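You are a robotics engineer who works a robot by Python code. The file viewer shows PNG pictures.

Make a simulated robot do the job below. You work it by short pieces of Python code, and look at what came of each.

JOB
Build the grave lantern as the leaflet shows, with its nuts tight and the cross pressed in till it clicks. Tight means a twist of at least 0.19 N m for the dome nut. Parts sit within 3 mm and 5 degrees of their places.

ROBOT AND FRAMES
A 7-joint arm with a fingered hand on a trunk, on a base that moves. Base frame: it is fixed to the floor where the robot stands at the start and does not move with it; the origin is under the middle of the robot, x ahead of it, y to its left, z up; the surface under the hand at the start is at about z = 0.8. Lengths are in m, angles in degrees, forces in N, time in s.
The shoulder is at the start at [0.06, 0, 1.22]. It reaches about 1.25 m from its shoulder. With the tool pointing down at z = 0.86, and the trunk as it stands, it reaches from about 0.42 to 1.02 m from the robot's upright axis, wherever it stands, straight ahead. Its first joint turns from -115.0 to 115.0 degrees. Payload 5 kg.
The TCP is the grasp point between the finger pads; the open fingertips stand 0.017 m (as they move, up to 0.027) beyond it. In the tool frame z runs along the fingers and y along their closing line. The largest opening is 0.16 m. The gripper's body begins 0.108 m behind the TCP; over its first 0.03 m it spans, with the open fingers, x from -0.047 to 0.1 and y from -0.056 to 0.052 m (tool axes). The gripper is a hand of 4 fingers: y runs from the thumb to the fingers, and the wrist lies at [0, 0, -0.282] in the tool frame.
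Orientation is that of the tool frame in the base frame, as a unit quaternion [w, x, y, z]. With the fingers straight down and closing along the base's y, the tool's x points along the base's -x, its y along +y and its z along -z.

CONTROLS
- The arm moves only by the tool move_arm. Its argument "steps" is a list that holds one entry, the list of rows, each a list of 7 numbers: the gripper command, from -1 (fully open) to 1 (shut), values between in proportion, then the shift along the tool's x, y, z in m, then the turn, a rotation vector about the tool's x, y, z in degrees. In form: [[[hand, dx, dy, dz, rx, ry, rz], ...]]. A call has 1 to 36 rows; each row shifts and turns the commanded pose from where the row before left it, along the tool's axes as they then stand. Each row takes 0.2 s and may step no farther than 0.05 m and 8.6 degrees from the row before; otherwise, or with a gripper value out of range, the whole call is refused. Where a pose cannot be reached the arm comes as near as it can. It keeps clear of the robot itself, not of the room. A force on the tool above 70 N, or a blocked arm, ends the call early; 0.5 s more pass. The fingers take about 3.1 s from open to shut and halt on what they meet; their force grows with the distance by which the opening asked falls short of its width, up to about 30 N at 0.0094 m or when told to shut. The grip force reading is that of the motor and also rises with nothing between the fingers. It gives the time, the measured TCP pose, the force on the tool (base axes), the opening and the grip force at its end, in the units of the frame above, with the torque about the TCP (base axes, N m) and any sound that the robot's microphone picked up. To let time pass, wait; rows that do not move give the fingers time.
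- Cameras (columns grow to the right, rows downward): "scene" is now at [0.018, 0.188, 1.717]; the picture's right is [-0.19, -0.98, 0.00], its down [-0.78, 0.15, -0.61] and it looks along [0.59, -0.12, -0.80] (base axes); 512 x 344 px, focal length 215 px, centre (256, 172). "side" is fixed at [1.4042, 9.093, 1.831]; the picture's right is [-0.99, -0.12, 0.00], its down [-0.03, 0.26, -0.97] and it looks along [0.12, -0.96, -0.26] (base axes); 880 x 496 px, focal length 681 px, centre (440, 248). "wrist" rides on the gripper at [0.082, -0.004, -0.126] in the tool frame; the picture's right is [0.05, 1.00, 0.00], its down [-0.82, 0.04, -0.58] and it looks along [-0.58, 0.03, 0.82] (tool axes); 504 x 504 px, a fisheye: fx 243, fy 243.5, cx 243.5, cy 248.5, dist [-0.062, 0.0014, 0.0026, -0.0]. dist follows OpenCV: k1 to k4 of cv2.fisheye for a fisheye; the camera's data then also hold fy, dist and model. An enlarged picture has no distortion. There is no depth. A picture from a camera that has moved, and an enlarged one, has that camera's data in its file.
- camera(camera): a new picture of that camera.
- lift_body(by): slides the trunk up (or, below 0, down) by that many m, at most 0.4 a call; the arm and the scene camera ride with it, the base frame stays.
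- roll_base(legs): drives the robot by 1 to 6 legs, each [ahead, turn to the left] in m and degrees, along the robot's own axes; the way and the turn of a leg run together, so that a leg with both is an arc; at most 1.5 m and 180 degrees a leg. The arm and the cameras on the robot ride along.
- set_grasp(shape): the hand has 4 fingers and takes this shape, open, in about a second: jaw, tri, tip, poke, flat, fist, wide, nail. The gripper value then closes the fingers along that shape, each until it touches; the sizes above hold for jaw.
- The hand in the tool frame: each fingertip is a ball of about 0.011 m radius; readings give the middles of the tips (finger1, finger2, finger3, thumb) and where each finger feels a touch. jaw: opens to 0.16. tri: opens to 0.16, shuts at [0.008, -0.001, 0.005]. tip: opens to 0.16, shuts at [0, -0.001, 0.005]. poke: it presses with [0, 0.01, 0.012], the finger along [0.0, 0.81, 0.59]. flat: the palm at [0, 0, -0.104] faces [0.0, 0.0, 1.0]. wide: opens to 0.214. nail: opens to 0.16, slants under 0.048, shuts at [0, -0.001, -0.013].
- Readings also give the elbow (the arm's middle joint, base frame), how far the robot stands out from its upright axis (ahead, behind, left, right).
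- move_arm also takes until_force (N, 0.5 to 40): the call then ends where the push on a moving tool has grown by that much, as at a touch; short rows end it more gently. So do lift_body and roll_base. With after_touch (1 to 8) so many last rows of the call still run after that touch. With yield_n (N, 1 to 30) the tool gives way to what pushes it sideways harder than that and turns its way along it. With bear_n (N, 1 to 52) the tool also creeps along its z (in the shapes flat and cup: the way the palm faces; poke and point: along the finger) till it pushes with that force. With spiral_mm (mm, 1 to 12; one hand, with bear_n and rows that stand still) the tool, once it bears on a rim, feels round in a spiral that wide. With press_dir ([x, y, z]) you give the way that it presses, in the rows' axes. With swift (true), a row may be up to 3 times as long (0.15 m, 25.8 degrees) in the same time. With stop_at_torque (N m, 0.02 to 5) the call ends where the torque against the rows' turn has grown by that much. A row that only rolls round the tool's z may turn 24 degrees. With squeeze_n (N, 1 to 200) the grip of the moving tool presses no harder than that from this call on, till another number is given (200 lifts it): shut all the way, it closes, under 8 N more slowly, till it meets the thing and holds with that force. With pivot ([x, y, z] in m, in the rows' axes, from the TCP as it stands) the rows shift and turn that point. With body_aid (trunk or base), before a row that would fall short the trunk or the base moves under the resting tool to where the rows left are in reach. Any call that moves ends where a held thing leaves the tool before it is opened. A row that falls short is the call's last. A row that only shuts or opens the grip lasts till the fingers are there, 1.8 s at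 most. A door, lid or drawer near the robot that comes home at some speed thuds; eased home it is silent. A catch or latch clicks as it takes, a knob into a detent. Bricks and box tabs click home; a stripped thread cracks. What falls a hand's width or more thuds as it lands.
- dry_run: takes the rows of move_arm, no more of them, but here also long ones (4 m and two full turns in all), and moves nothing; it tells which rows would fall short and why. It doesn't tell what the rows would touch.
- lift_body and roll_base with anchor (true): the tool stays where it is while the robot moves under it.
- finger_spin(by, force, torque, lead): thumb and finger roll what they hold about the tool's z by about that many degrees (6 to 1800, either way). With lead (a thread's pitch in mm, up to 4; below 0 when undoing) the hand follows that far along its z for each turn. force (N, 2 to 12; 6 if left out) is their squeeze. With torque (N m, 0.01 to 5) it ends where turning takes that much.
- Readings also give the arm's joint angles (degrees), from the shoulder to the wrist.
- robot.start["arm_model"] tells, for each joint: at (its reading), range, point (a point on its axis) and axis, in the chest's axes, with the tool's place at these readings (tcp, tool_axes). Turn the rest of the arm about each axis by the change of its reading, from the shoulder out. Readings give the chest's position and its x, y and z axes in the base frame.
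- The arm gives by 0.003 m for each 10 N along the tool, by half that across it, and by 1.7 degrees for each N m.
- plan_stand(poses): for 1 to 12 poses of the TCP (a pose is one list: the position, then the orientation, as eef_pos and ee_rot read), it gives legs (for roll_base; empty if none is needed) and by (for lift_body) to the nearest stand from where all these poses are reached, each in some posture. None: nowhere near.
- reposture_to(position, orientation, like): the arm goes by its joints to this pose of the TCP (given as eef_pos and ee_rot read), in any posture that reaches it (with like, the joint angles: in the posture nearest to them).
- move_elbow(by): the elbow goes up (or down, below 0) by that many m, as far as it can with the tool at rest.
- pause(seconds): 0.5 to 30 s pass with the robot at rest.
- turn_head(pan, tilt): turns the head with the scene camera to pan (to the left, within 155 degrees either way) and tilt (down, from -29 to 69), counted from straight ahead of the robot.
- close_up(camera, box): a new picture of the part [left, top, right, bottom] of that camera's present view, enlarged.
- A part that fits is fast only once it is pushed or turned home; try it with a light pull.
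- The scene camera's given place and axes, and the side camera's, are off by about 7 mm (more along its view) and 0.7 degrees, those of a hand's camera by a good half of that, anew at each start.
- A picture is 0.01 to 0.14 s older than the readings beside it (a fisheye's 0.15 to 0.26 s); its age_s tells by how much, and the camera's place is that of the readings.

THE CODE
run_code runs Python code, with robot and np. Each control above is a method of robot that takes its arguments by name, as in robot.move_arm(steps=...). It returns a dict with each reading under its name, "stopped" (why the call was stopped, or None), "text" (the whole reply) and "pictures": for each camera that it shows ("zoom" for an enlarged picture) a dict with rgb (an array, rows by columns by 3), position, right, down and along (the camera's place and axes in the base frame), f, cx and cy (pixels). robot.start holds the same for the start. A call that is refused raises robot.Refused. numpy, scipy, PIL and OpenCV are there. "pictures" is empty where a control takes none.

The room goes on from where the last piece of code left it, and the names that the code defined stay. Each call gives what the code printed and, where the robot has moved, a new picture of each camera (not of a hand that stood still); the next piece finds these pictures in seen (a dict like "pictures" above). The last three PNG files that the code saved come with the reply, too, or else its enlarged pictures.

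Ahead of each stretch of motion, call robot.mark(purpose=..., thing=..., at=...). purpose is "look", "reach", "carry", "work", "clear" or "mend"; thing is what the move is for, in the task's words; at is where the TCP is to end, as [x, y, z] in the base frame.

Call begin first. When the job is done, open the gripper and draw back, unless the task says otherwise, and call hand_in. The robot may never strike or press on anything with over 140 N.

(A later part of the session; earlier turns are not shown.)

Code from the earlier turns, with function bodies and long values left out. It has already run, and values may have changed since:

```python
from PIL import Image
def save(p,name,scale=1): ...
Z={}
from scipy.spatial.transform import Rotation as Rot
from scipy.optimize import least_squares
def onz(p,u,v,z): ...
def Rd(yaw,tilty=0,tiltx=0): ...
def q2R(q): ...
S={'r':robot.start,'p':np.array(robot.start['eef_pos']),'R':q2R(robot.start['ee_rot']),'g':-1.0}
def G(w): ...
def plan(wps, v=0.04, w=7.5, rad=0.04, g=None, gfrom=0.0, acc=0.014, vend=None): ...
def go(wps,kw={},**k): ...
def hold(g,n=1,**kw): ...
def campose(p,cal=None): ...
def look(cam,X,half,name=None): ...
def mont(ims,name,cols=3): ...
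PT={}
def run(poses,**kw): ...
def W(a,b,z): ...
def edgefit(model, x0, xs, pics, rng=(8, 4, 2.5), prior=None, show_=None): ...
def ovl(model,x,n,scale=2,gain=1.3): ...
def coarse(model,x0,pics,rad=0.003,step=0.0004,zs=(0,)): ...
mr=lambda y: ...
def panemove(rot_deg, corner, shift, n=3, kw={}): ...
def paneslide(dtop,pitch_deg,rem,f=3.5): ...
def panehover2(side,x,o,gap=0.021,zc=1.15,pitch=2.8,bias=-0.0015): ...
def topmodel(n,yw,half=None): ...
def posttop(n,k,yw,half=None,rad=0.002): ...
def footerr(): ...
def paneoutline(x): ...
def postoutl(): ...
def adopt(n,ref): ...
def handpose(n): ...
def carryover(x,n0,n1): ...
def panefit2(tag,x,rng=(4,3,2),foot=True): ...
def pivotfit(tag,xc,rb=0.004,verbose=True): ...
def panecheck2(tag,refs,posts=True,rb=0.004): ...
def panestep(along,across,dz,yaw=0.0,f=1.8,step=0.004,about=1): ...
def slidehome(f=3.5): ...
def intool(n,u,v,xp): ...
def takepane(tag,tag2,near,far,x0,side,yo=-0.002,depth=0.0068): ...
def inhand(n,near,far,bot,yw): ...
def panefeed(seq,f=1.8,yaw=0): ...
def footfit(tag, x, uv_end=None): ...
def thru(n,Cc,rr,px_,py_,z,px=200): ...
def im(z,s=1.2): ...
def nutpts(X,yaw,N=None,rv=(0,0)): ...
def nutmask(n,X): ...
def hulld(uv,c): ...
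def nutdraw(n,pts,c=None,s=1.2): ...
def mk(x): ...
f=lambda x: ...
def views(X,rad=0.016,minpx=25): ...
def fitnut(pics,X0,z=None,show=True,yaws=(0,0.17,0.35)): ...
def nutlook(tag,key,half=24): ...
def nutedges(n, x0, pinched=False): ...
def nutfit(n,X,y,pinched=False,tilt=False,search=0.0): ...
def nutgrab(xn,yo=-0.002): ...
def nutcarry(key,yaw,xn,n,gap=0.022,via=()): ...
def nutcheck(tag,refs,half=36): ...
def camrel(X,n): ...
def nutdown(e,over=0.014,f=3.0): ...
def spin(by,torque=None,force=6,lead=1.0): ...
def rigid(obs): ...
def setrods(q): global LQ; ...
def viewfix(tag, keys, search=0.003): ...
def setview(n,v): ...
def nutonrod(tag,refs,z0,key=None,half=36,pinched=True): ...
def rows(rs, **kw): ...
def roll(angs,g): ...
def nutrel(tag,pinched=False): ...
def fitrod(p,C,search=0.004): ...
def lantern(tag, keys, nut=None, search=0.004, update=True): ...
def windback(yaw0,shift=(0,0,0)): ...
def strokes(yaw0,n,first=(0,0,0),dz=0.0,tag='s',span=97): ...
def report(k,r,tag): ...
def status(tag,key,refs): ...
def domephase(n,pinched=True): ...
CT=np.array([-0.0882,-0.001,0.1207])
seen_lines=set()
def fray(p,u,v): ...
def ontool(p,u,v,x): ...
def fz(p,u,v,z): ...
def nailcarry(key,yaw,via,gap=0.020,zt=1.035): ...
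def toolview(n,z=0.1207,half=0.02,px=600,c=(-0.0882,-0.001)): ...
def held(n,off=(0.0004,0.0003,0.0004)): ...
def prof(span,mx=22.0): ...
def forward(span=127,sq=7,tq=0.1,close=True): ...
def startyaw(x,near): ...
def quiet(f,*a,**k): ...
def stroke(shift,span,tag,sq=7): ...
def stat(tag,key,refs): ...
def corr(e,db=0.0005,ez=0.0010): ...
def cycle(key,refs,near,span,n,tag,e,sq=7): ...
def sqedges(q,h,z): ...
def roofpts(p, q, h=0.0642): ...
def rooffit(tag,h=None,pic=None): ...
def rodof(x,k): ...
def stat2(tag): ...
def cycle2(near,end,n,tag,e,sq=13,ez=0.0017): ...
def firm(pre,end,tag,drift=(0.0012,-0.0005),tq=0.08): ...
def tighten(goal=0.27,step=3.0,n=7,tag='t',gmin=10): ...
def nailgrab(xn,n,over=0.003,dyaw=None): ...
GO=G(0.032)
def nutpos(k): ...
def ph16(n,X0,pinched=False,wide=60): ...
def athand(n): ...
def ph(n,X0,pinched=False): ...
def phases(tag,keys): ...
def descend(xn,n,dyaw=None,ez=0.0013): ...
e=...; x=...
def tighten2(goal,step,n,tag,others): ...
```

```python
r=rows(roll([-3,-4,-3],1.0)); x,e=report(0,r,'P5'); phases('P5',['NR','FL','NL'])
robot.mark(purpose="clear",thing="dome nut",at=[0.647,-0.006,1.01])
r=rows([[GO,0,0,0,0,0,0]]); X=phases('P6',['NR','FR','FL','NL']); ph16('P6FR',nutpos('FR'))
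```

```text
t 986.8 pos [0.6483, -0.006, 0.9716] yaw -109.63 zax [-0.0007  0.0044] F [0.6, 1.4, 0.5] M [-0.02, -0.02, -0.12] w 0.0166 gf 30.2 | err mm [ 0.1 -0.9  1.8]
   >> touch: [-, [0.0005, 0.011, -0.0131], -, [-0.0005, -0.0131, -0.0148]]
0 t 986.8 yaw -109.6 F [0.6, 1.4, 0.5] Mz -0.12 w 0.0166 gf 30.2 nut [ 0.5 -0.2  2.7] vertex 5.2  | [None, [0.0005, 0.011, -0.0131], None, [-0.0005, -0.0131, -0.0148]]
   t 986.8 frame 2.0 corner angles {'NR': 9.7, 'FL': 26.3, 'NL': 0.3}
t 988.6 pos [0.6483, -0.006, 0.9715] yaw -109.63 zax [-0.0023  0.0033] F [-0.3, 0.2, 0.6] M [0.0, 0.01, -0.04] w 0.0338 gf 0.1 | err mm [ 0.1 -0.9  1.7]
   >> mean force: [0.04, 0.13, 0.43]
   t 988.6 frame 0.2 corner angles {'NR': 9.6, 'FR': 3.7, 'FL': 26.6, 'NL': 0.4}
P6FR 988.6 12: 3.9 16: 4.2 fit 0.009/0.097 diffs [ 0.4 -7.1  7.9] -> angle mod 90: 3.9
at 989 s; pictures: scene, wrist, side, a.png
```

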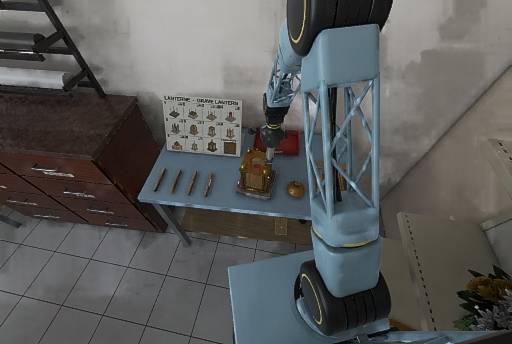

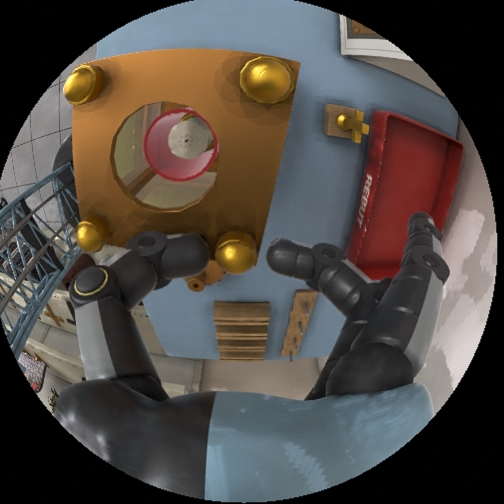

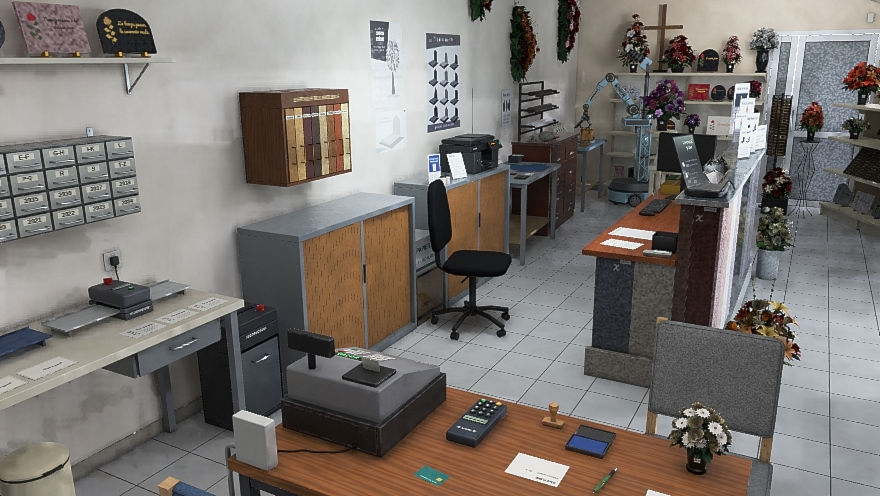

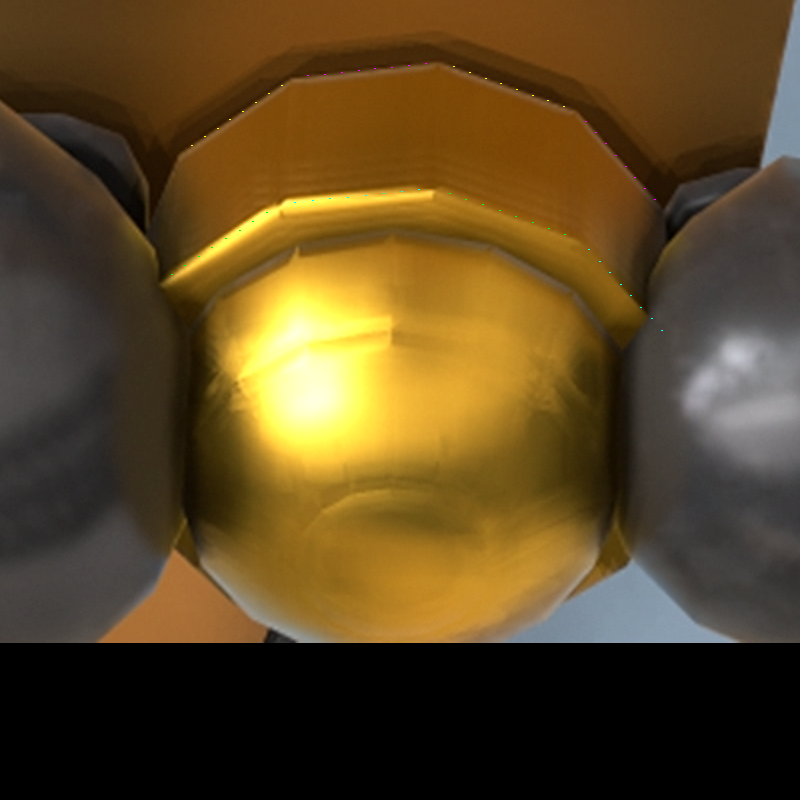

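```python
S['R']=q2R(S['r']['ee_rot']); p0=S['p'].copy(); t=nutpos('FL')
robot.mark(purpose="mend",thing="dome nut",at=[float(t[0]),float(t[1]),0.969])
r=go([(p0+[0,0,0.048],Rd(-102)),([t[0],t[1],1.017],Rd(7)),([t[0],t[1],0.998],Rd(11.6))],rad=0.02,v=0.03,acc=0.005,w=8.3)
r=hold(S['g'],1)
X=phases('Q0',['NR','FR','FL','NL']); xn=X['FL']; print((camrel(xn[:3],'Q0FL')-CT)*1000)
r,x,e=descend(xn,'Q0FL',ez=0.0019)
```

```text
t 993.2 pos [0.6901, 0.0826, 0.9987] yaw 11.71 zax [ 0.0002 -0.002 ] F [-0.1, 0.2, -0.3] M [0.01, 0.03, -0.02] w 0.0338 gf 0.1 | err mm [-0.8 -1.4  0.7]
t 993.5 pos [0.6903, 0.083, 0.9986] yaw 11.59 zax [0. 0.] F [-0.5, -0.4, -0.5] M [-0.04, -0.01, -0.01] w 0.0338 gf 0.0 | err mm [-0.6 -1.   0.6]
   >> mean force: [0.49, 0.63, 0.12]
   t 993.5 frame 0.2 corner angles {'NR': 9.8, 'FR': 3.8, 'FL': 26.6, 'NL': 0.7}
[ 0.9936  1.8619 31.177 ]
t 995.3 None F [-0.5, 0.9, -0.7] nut [-0.5 -0.   2.4] vertex 26.7
at 995 s; pictures: scene, wrist, side, a.png
```

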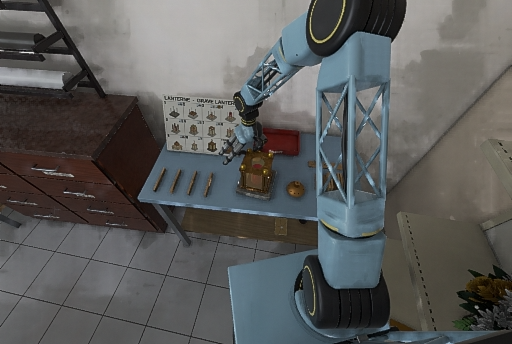

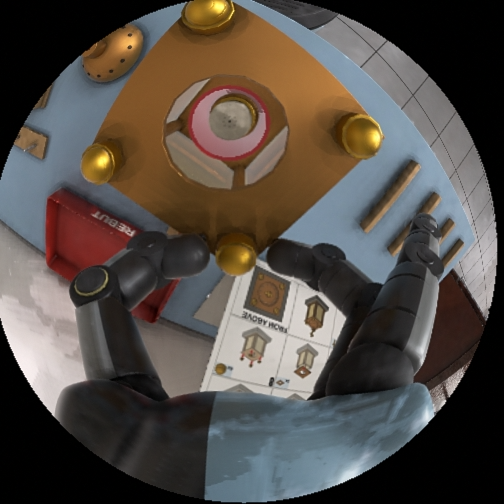

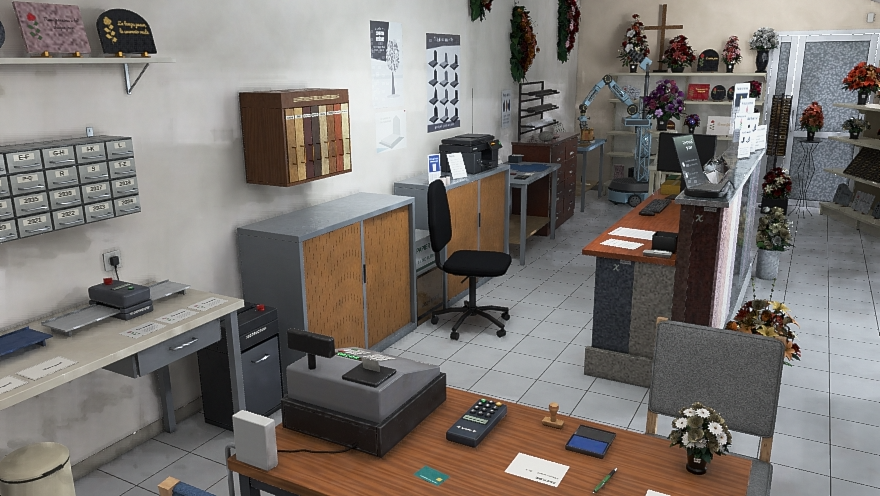

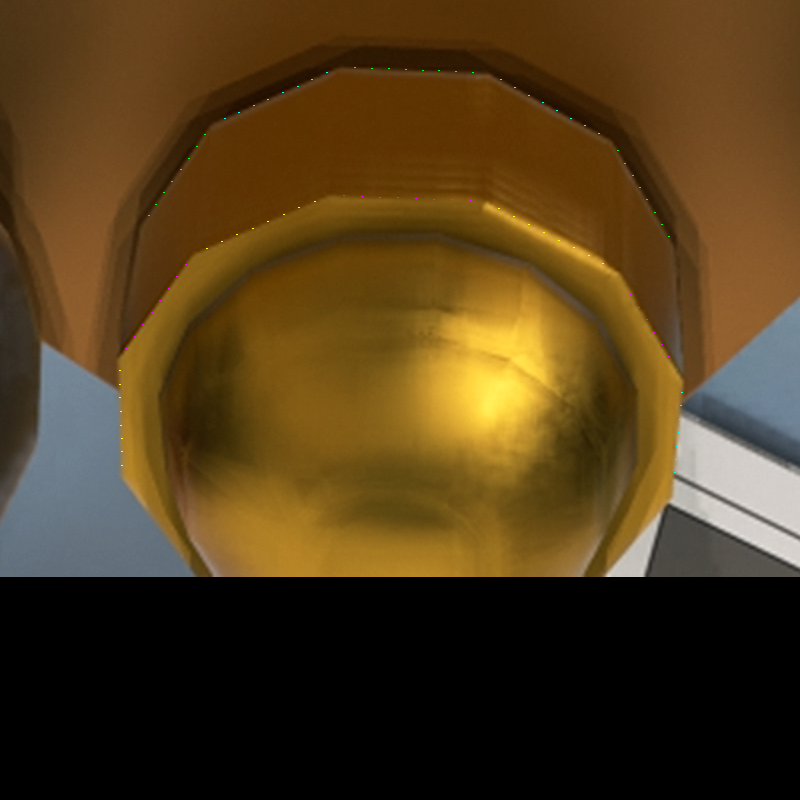

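```python
robot.mark(purpose="work",thing="dome nut",at=[0.691,0.084,0.969])
r=rows([[GO,-0.0004,0,0.0005,0,0,0]]+[[1,0,0,0,0,0,0]]*3,squeeze_n=200); x,e=report(0,r,'Q1'); phases('Q1',['NR','FR','NL'])
if r['gripper_force']>15 and np.linalg.norm(r['contact_force'])<5:
    r=rows(roll([2.5,4,4,4,4,4,2.5],1.0),stop_at_torque=0.33); x,e=report(0,r,'Q2'); phases('Q2',['NR','FR','NL'])
    if not r['stopped'] and -0.001<e[0]+0.73*e[2]<0.004: r=tighten2(0.28,4.5,5,'Q3',['NR','FR','NL'])
```

```text
t 997.2 pos [0.6881, 0.0844, 0.9678] yaw 11.59 zax [ 0.0002 -0.002 ] F [-0.1, 0.2, 0.6] M [0.0, -0.02, -0.04] w 0.0177 gf 29.9 | err mm [-1.9 -1.2 -0.4]
   >> mean force: [-0.2, 0.31, 0.02]
   >> touch: [-, [0.0017, 0.0106, -0.013], -, [-0.0009, -0.0132, -0.0158]]
0 t 997.2 yaw 11.6 F [-0.1, 0.2, 0.6] Mz -0.04 w 0.0177 gf 29.9 nut [-0.3 -0.2  0.7] vertex 27.5  | [None, [0.0017, 0.0106, -0.013], None, [-0.0009, -0.0132, -0.0158]]
   t 997.2 frame 0.1 corner angles {'NR': 9.6, 'FR': 3.9, 'NL': 0.8}
t 999.0 pos [0.6894, 0.0853, 0.9678] yaw -13.08 zax [0.0062 0.0013] F [0.5, 3.4, -0.7] M [0.02, 0.02, 0.14] w 0.0167 gf 29.6 | err mm [-0.6 -0.3 -0.4]
   >> touch: [-, [0.0001, 0.0105, -0.012], -, [0.0003, -0.0121, -0.0147]]
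0 t 999.0 yaw -13.1 F [0.5, 3.4, -0.7] Mz 0.14 w 0.0167 gf 29.6 nut [-1.6  0.4  3.5] vertex 11.2  | [None, [0.0001, 0.0105, -0.012], None, [0.0003, -0.0121, -0.0147]]
   t 999.0 frame -1.4 corner angles {'NR': 9.5, 'FR': 3.9, 'NL': 0.9}
0 t 999.6 yaw -17.1 F [-0.1, 0.4, -0.9] Mz 0.16 w 0.0167 gf 30.1 nut [-2.2  0.1  4.4] vertex 8.4  | [None, [-0.0004, 0.0113, -0.0127], None, [0.0012, -0.0127, -0.0148]]
   t 999.6 frame -1.6 corner angles {'NR': 9.7, 'FR': 4.0, 'NL': 0.9}
1 t 1000.4 yaw -21.7 F [0.6, 1.9, 0.1] Mz 0.23 w 0.0169 gf 30.2 nut [-1.2  0.4  1.4] vertex 5.7  | [None, [-0.0009, 0.0111, -0.0133], None, [0.0012, -0.0125, -0.0148]]
   t 1000.4 frame 0.1 corner angles {'NR': 9.3, 'FR': 3.7, 'NL': 0.7}
2 t 1001.1 yaw -26.0 F [1.2, 1.4, 0.9] Mz 0.23 w 0.0168 gf 30.2 nut [-2.3  0.5  3.7] vertex 1.4  | [None, [-0.0005, 0.011, -0.0131], None, [0.0007, -0.0119, -0.0151]]
   t 1001.1 frame -1.9 corner angles {'NR': 9.2, 'FR': 3.7, 'NL': 0.9}
3 t 1001.7 yaw -30.6 F [1.3, 3.5, 0.2] Mz 0.24 w 0.0167 gf 30.3 nut [-3.2  0.4  4.7] vertex 27.6  | [None, [-0.0012, 0.0114, -0.0133], None, [0.0011, -0.0122, -0.0149]]
   t 1001.7 frame -2.3 corner angles {'NR': 9.5, 'FR': 3.6, 'NL': 0.8}
4 t 1002.3 yaw -34.9 F [0.3, 3.8, 0.8] Mz 0.3 w 0.0167 gf 29.9 nut [-2.7  0.5  4.6] vertex 25.1  | [None, [-0.001, 0.0111, -0.013], None, [0.0007, -0.0125, -0.0155]]
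   t 1002.3 frame -1.1 corner angles {'NR': 9.3, 'FR': 3.5, 'NL': 0.9}
at 1002 s; pictures: scene, wrist, side, a.png
```

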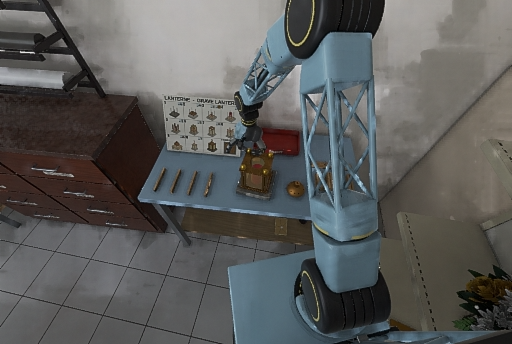

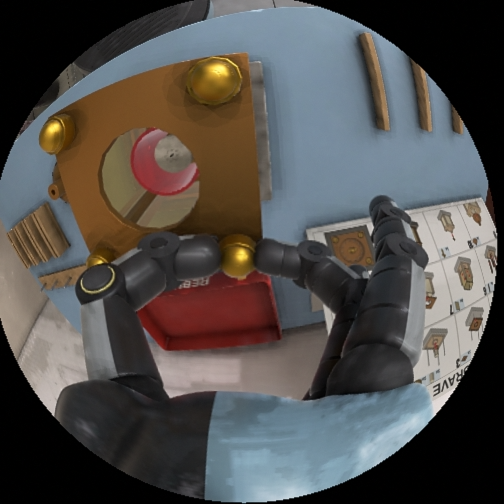

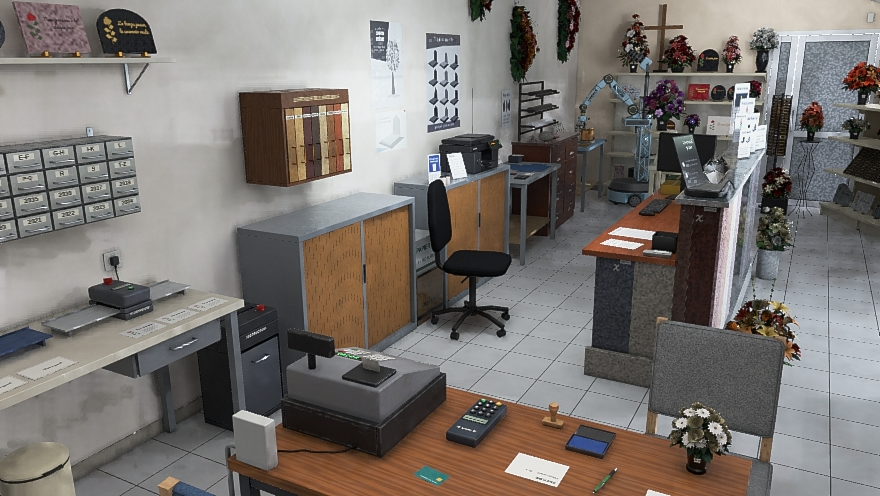

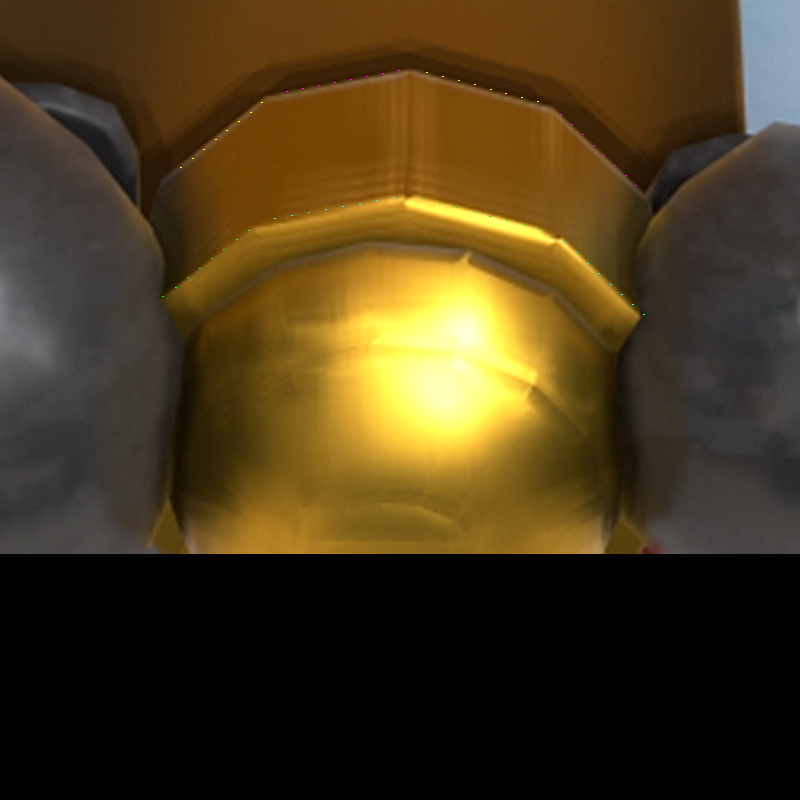

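```python
r=rows(roll([-2.5,-2.5],1.0))
robot.mark(purpose="clear",thing="dome nut",at=[0.69,0.084,1.03])
r=rows([[GO,0,0,0,0,0,0]]); X=phases('Q6',['NR','FR','FL','NL']); ph16('Q6FL',nutpos('FL'))
# the dome and the cross as the fixed and hand cameras see them now
z=look('scene',PT['dome']-[0,0,0.02],14,'dome_s'); z2=look('scene',np.array([0.788,0.029,0.85]),14,'cross_s')
z3=look('scene',W(0.2,0.33,0.85),16,'leaf9')
mont([Image.fromarray(np.asarray(q['rgb']).astype(np.uint8)).resize((900,605),Image.LANCZOS) for q in(z,z2,z3,look('scene',W(0.2,0.19,0.85),16,'leaf11'))],'a.png',2)
```

```text
t 1003.1 pos [0.6891, 0.0856, 0.9678] yaw -30.49 zax [ 0.0009 -0.0044] F [1.0, 3.1, 0.7] M [0.03, -0.02, 0.1] w 0.0167 gf 29.6 | err mm [-0.9  0.  -0.4]
   >> touch: [-, [0.0002, 0.0123, -0.0126], -, [0.0017, -0.0124, -0.015]]
t 1004.8 pos [0.6896, 0.0841, 0.9685] yaw -30.74 zax [ 0.0033 -0.003 ] F [0.0, -0.3, 1.0] M [-0.03, 0.03, -0.02] w 0.0328 gf 0.2 | err mm [-0.4 -1.5  0.3]
   >> mean force: [-0.05, 1.26, 0.91]
   t 1004.8 frame 0.1 corner angles {'NR': 9.7, 'FR': 3.7, 'FL': 25.9, 'NL': 0.9}
Q6FL 1004.8 12: 26.0 16: 18.8 fit 0.009/0.097 diffs [-7.3  7.7  0.2] -> angle mod 90: 86.0
at 1005 s; pictures: scene, wrist, side, a.png
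```

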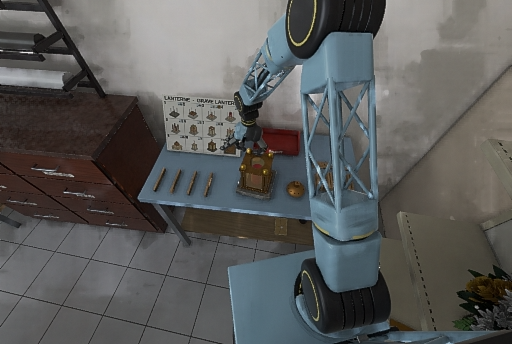

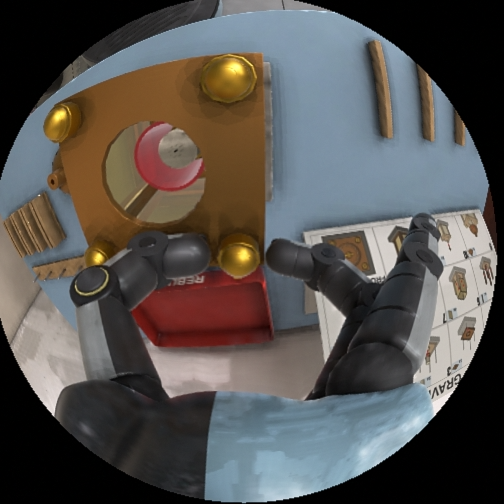

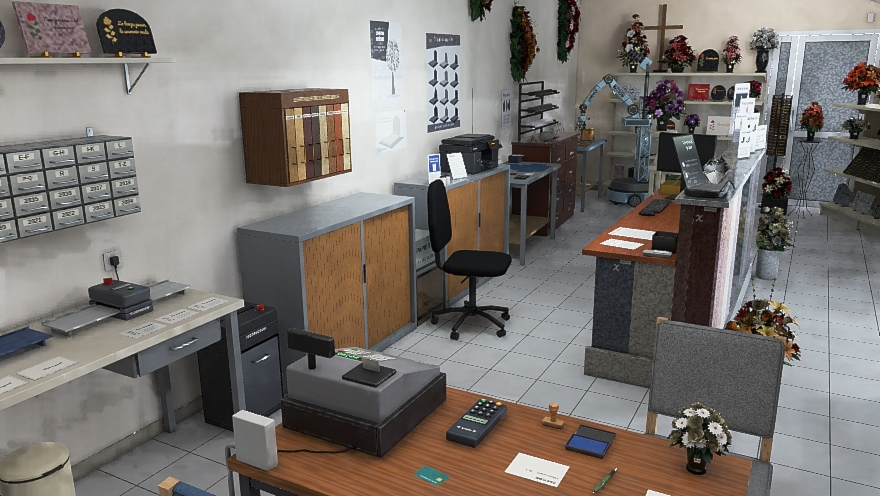

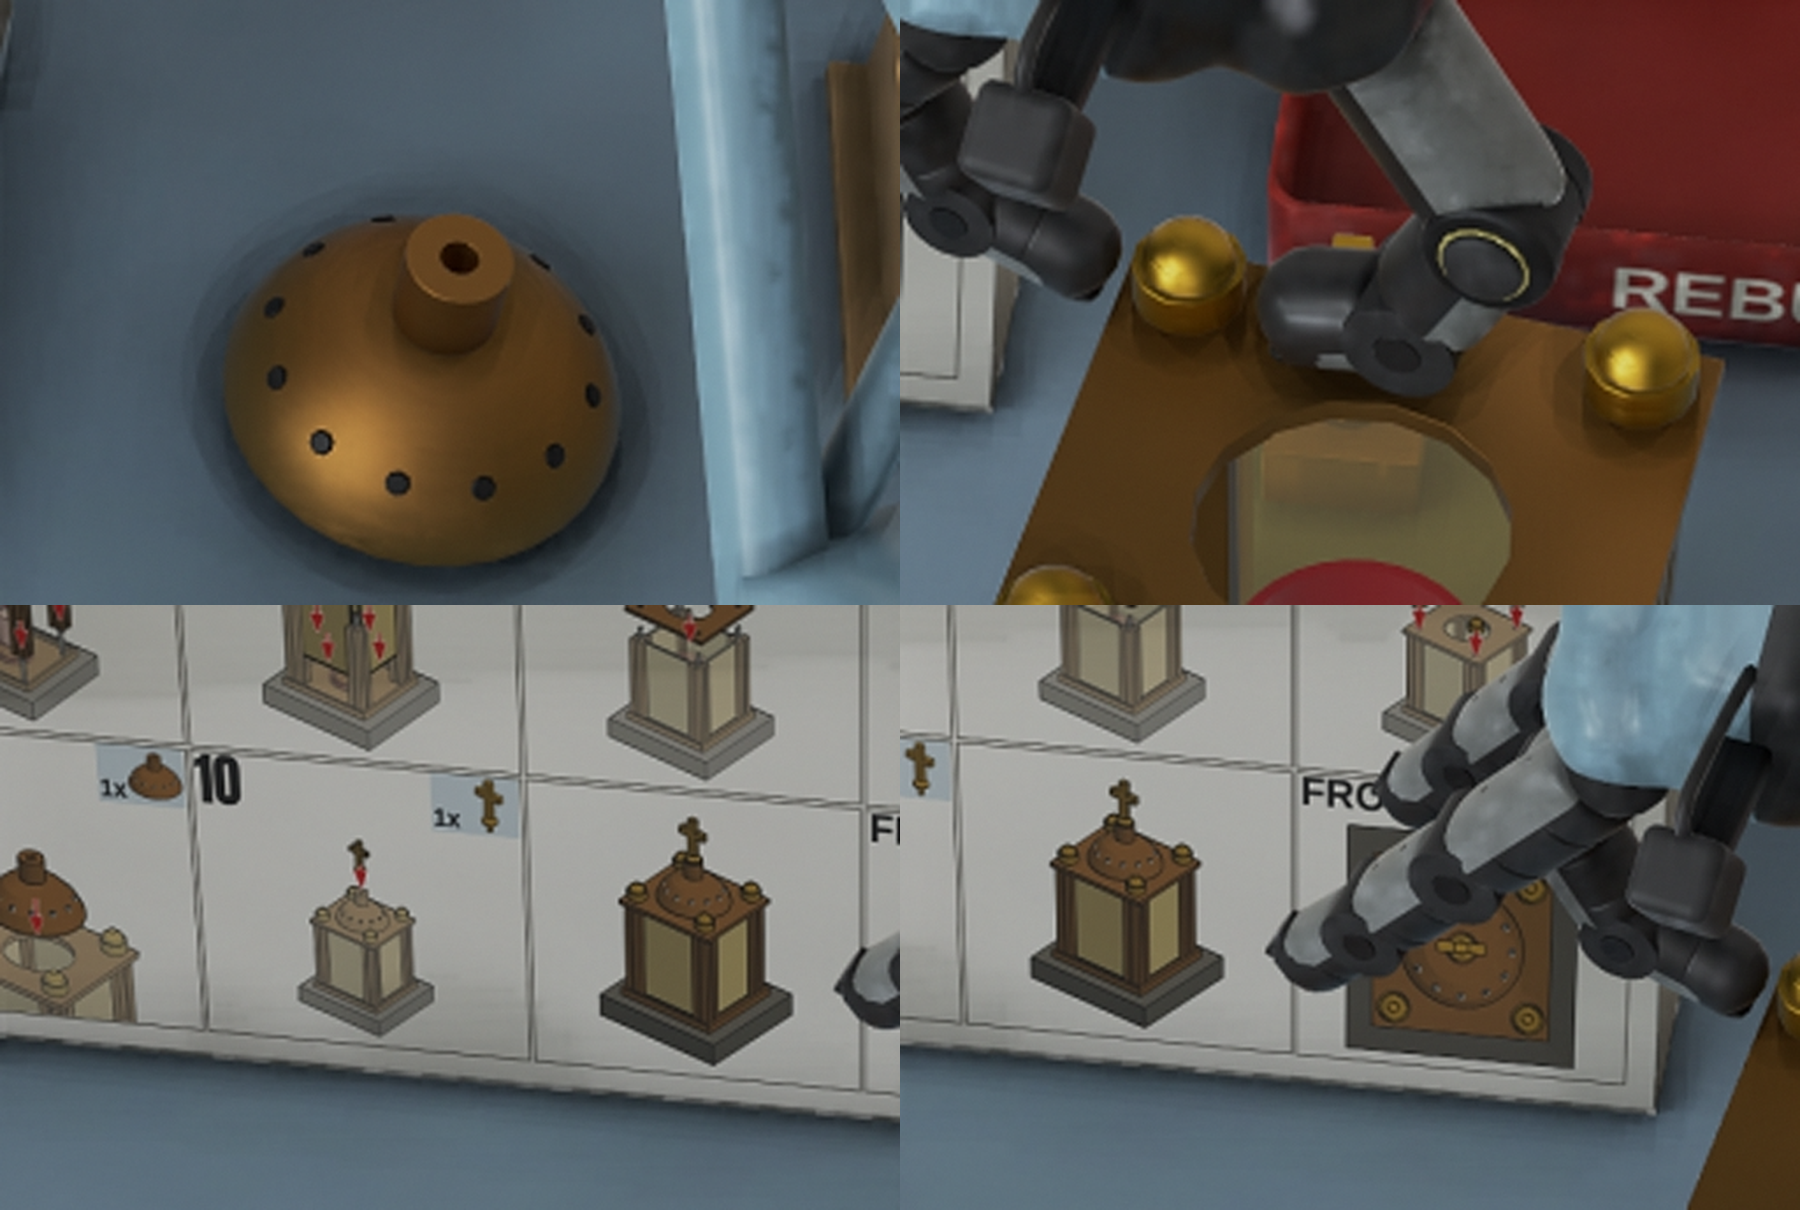

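```python
REF={'NR':9.7,'FR':3.7,'FL':25.9,'NL':0.9}
S['R']=q2R(S['r']['ee_rot']); p0=S['p'].copy(); D=PT['dome']
robot.mark(purpose="reach",thing="dome",at=[float(D[0]),float(D[1]),0.845])
ps=plan([(p0+[0,0,0.065],Rd(-24)),([0.565,-0.10,1.035],Rd(62)),([D[0],D[1],0.97],Rd(72.5)),([D[0],D[1],0.888],None)],rad=0.04,v=0.04,acc=0.007,w=8.3,g=G(0.042),gfrom=0.25)
r=run(ps+[ps[-1]])
look('wrist',D-[0,0,0.02],80,'dm1'); look('wrist',D,30,'dm1n')
z=look('scene',W(0.21,0.145,0.85),9,'fa')
mont([Image.fromarray(np.asarray(Z[n]['rgb']).astype(np.uint8)).resize((900,900),Image.LANCZOS) for n in('dm1','dm1n')],'a.png',2); save(z,'b.png',2)
```

```text
t 1009.9 pos [0.5454, -0.1227, 0.8885] yaw 72.43 zax [0.0032 0.0024] F [-0.4, 0.3, 0.1] M [0.03, 0.02, -0.01] w 0.0394 gf 0.0 | err mm [-1.9 -0.2  0.5]
at 1010 s; pictures: scene, wrist, side, a.png, b.png
```

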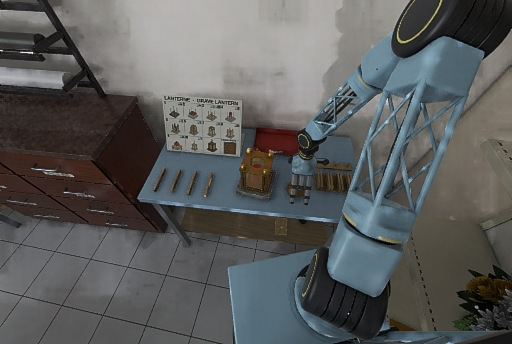

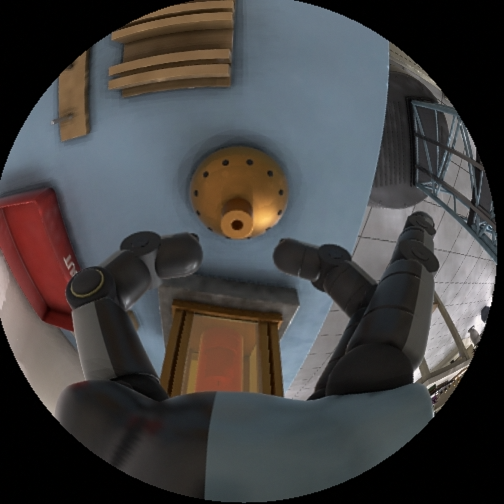

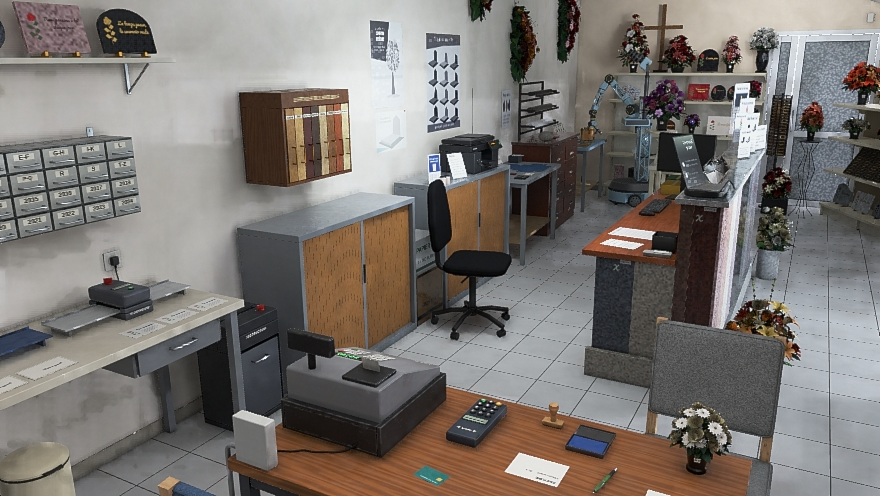

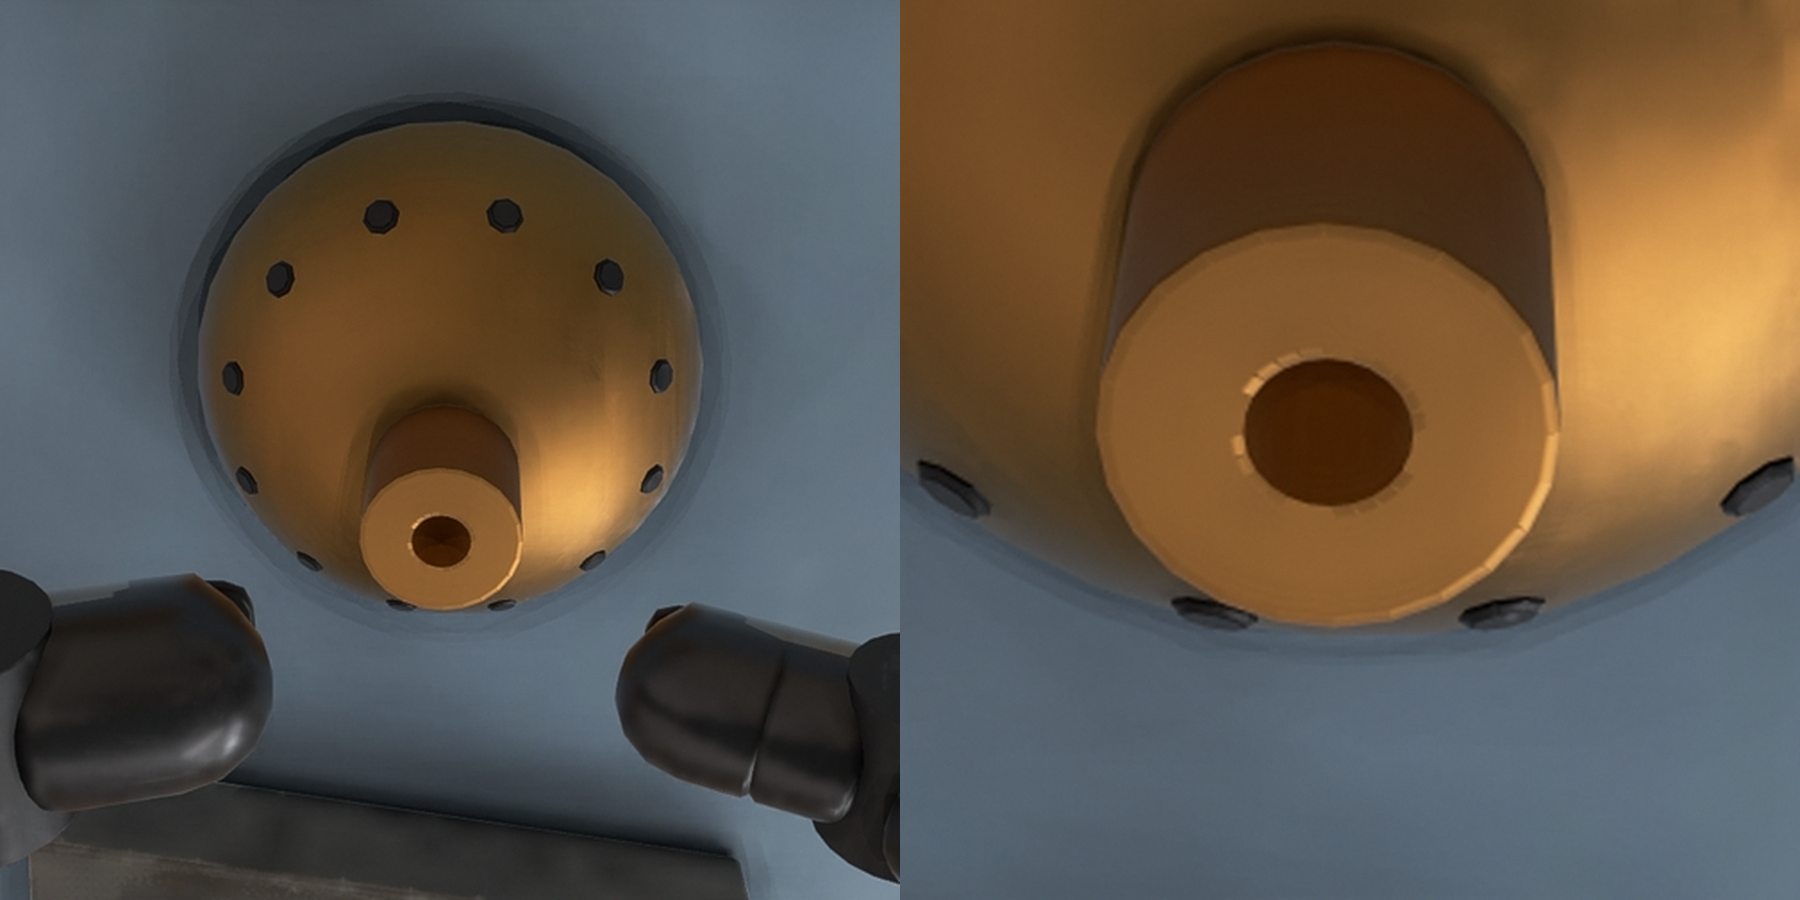

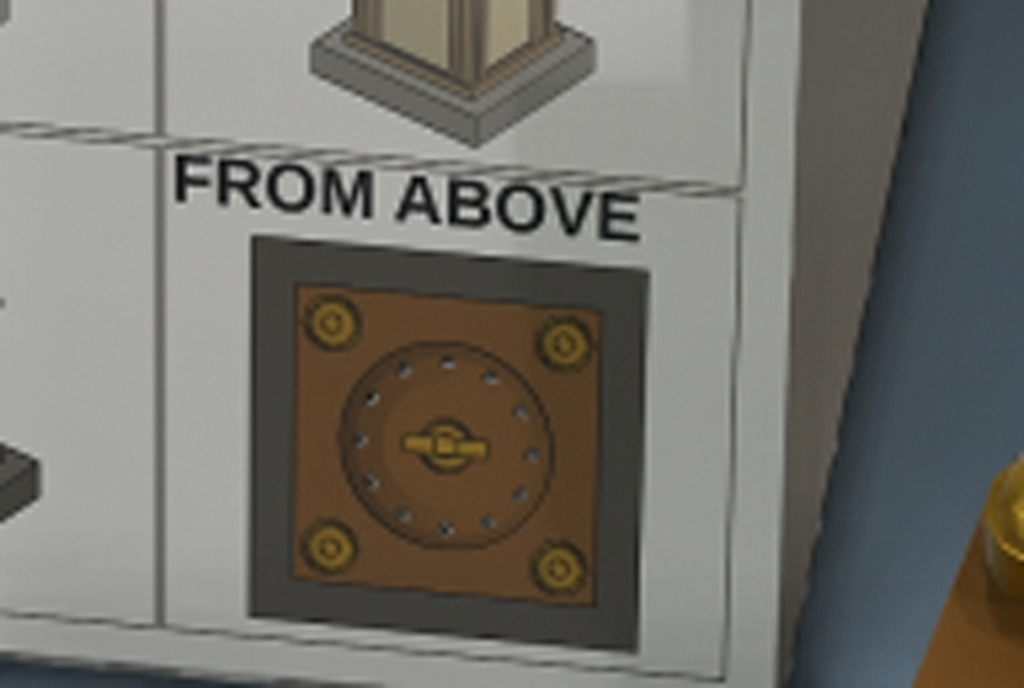

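```python
def arc(C,r,a0,a1,n=40): t=np.radians(np.linspace(a0,a1,n)); return np.array(C)+r*np.c_[np.cos(t),np.sin(t),0*t]
c0=onz(Z['dm1n'],(1328-900)*504/900,432*504/900,0.8641); print(c0)
az=np.degrees(np.arctan2(*(campose(Z['dm1'])[0]-c0)[1::-1])); print(az)
def m(x):
    c=np.r_[x[:2],0.8641]
    return [('dm1n',arc(c,x[2],0,360)),('dm1n',arc(c,x[3],az-80,az+80)),('dm1n',arc(c-[0,0,x[4]],x[2],az-60,az+60)),('dm1',arc(c-[0,0,x[5]],x[6],az-80,az+80))]
x=edgefit(m,[c0[0],c0[1],0.0125,0.0045,0.019,0.058,0.0465],[.001]*7,['dm1','dm1n'],rng=(14,8,4,3)); print(x)
mont([ovl(m,x,n,1.8,1.2) for n in('dm1','dm1n')],'a.png',2); DM=x.copy()
# vent holes
hs=[(380,216),(505,215),(608,276),(661,376),(280,279),(233,378),(247,480),(652,478)]
def f(q):
    e=[]
    for u,v in hs:
        X=onz(Z['dm1'],u*504/900,v*504/900,q[0]); d=X[:2]-DM[:2]; e.append(np.hypot(*d)-q[1]); e.append(q[1]*np.radians((np.degrees(np.arctan2(d[1],d[0]))-q[2]+15)%30-15))
    return np.array(e)*1000
o=least_squares(f,[0.825,0.038,27.0],x_scale=[.001,.001,1]); print(o.x,np.abs(o.fun).max()); VH=o.x
```

```text
[ 0.5483 -0.124   0.8641]
-109.00812631847447
edgefit median px 0.19
[ 0.5484 -0.1239  0.0119  0.0043  0.022   0.0558  0.0458]
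[ 0.8257  0.0371 30.6129] 0.16554131607599687
at 1010 s; pictures: a.png
```

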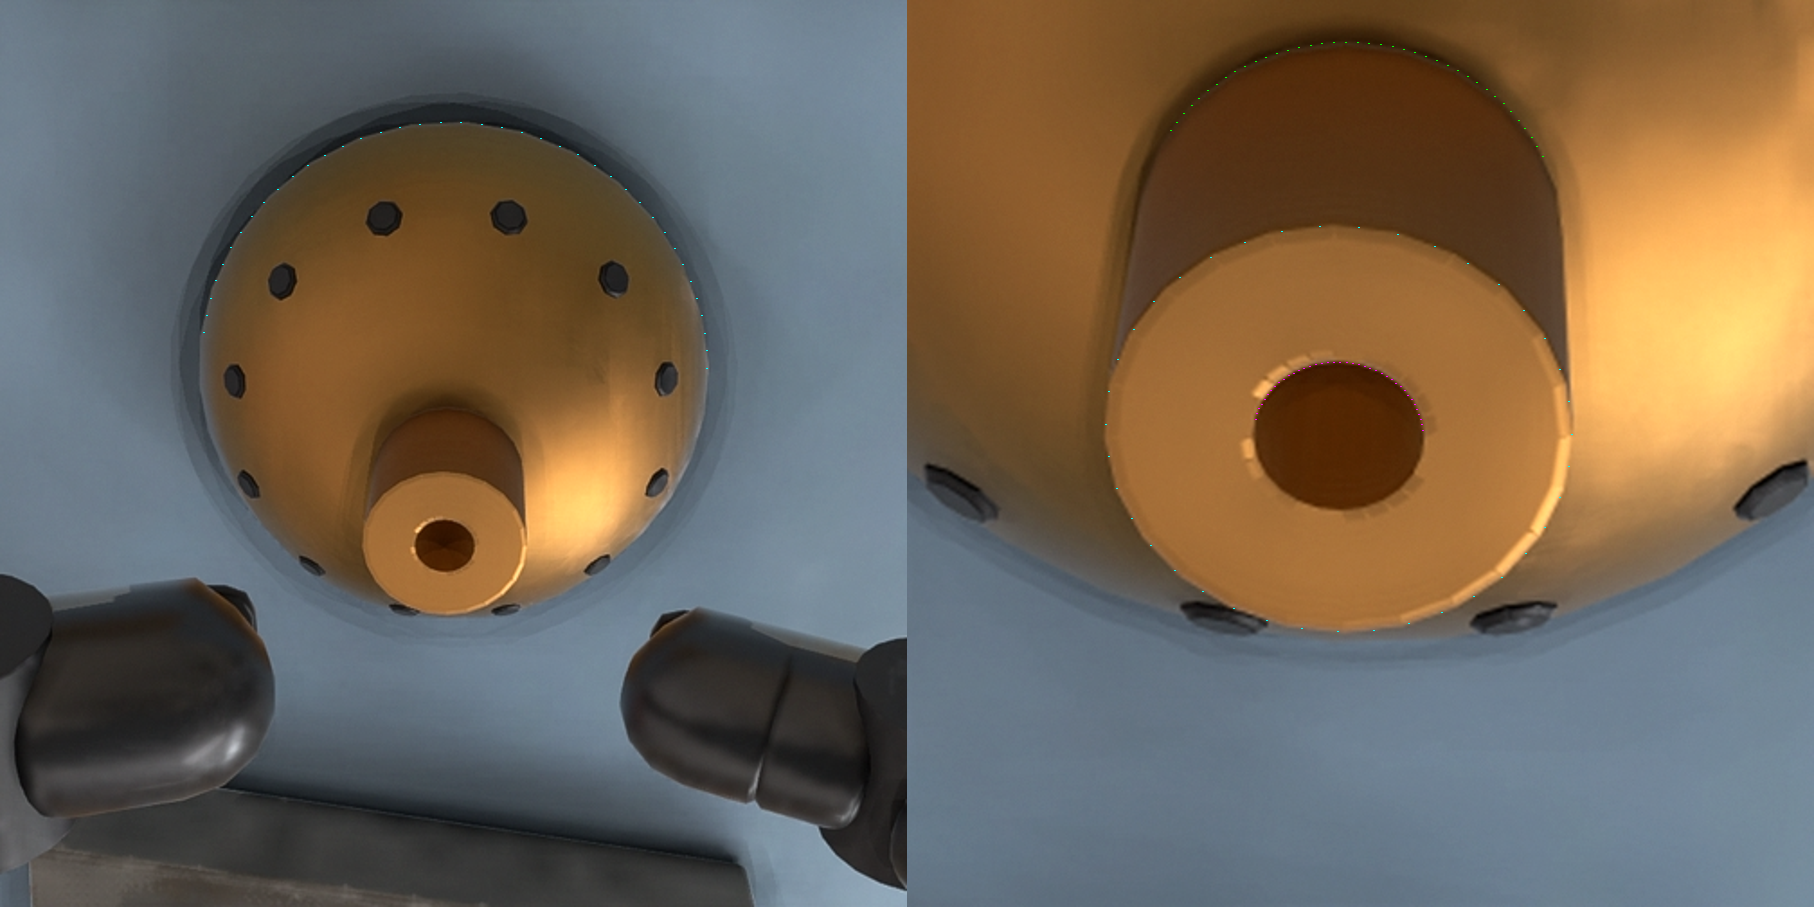

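```python
DT=np.array([-0.0882,-0.001,0.1056])
R=q2R(S['r']['ee_rot']); e=camrel(np.r_[DM[:2],0.8636],'dm1n')-DT; d=R.apply(e); print(e*1000); p0=S['p'].copy(); dz=-d[2]
ds=list(np.arange(0.005,dz-0.002,0.005))+[dz,dz]
r=run([(p0+np.r_[d[:2],0]*0.9*min(1,(i+1)/3)+[0,0,-h],S['R'],S['g']) for i,h in enumerate(ds)],until_force=2.5)
def domefit(tag,c0,search=0.003,gripped=False,tilt=False):
    look('wrist',c0-[0,0,0.025],95,tag); look('wrist',c0,36,tag+'n'); az=np.degrees(np.arctan2(*(campose(Z[tag])[0]-c0)[1::-1]))
    def m(x):
        c=x[:3]; Q=Rot.from_rotvec([x[3],x[4],0]) if len(x)>3 else Rot.identity(); T=lambda P_:c+Q.apply(P_); O=np.zeros(3)
        top_=[arc(O,0.012,az-55,az+55,25),arc(O,0.012,az+125,az+235,25)] if gripped else [arc(O,0.012,0,360,60)]
        return [(tag+'n',T(q)) for q in top_]+[(tag+'n',T(arc(O,0.00433,az-80,az+80))),(tag+'n',T(arc([0,0,-0.0222],0.012,az-45,az+45,20))),(tag,T(arc([0,0,-0.0562],0.0461,az-62,az+62,60)))]
    x=np.array(c0,float); x+=coarse(m,x,[tag,tag+'n'],rad=search,step=0.0005,zs=(-0.002,0,0.002))
    if tilt: x=np.r_[x,0,0]
    x=edgefit(m,x,[.001]*3+[.02]*(len(x)-3),[tag,tag+'n'],rng=(8,4,3)); mont([ovl(m,x,n,1.8,1.2) for n in(tag,tag+'n')],'a.png',2)
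    print('dome top',np.round(x[:3],4),'from grip point mm',np.round((camrel(x[:3],tag+'n')-DT)*1000,1),'tilt',np.degrees(x[3:])); return x
x=domefit('dm2',np.r_[DM[:2],0.8636])
```

```text
[ 1.6679 -0.8321 44.8892]
t 1012.1 pos [0.5477, -0.1239, 0.8434] yaw 72.43 zax [0.0032 0.0024] F [0.1, 0.3, -0.5] M [-0.01, 0.02, 0.0] w 0.0394 gf 0.2 | err mm [0.  0.2 0.3]
edgefit median px 0.21
dome top [ 0.548  -0.1224  0.8627] from grip point mm [-1.8  2.6  2.6] tilt []
at 1012 s; pictures: scene, wrist, side, a.png
```

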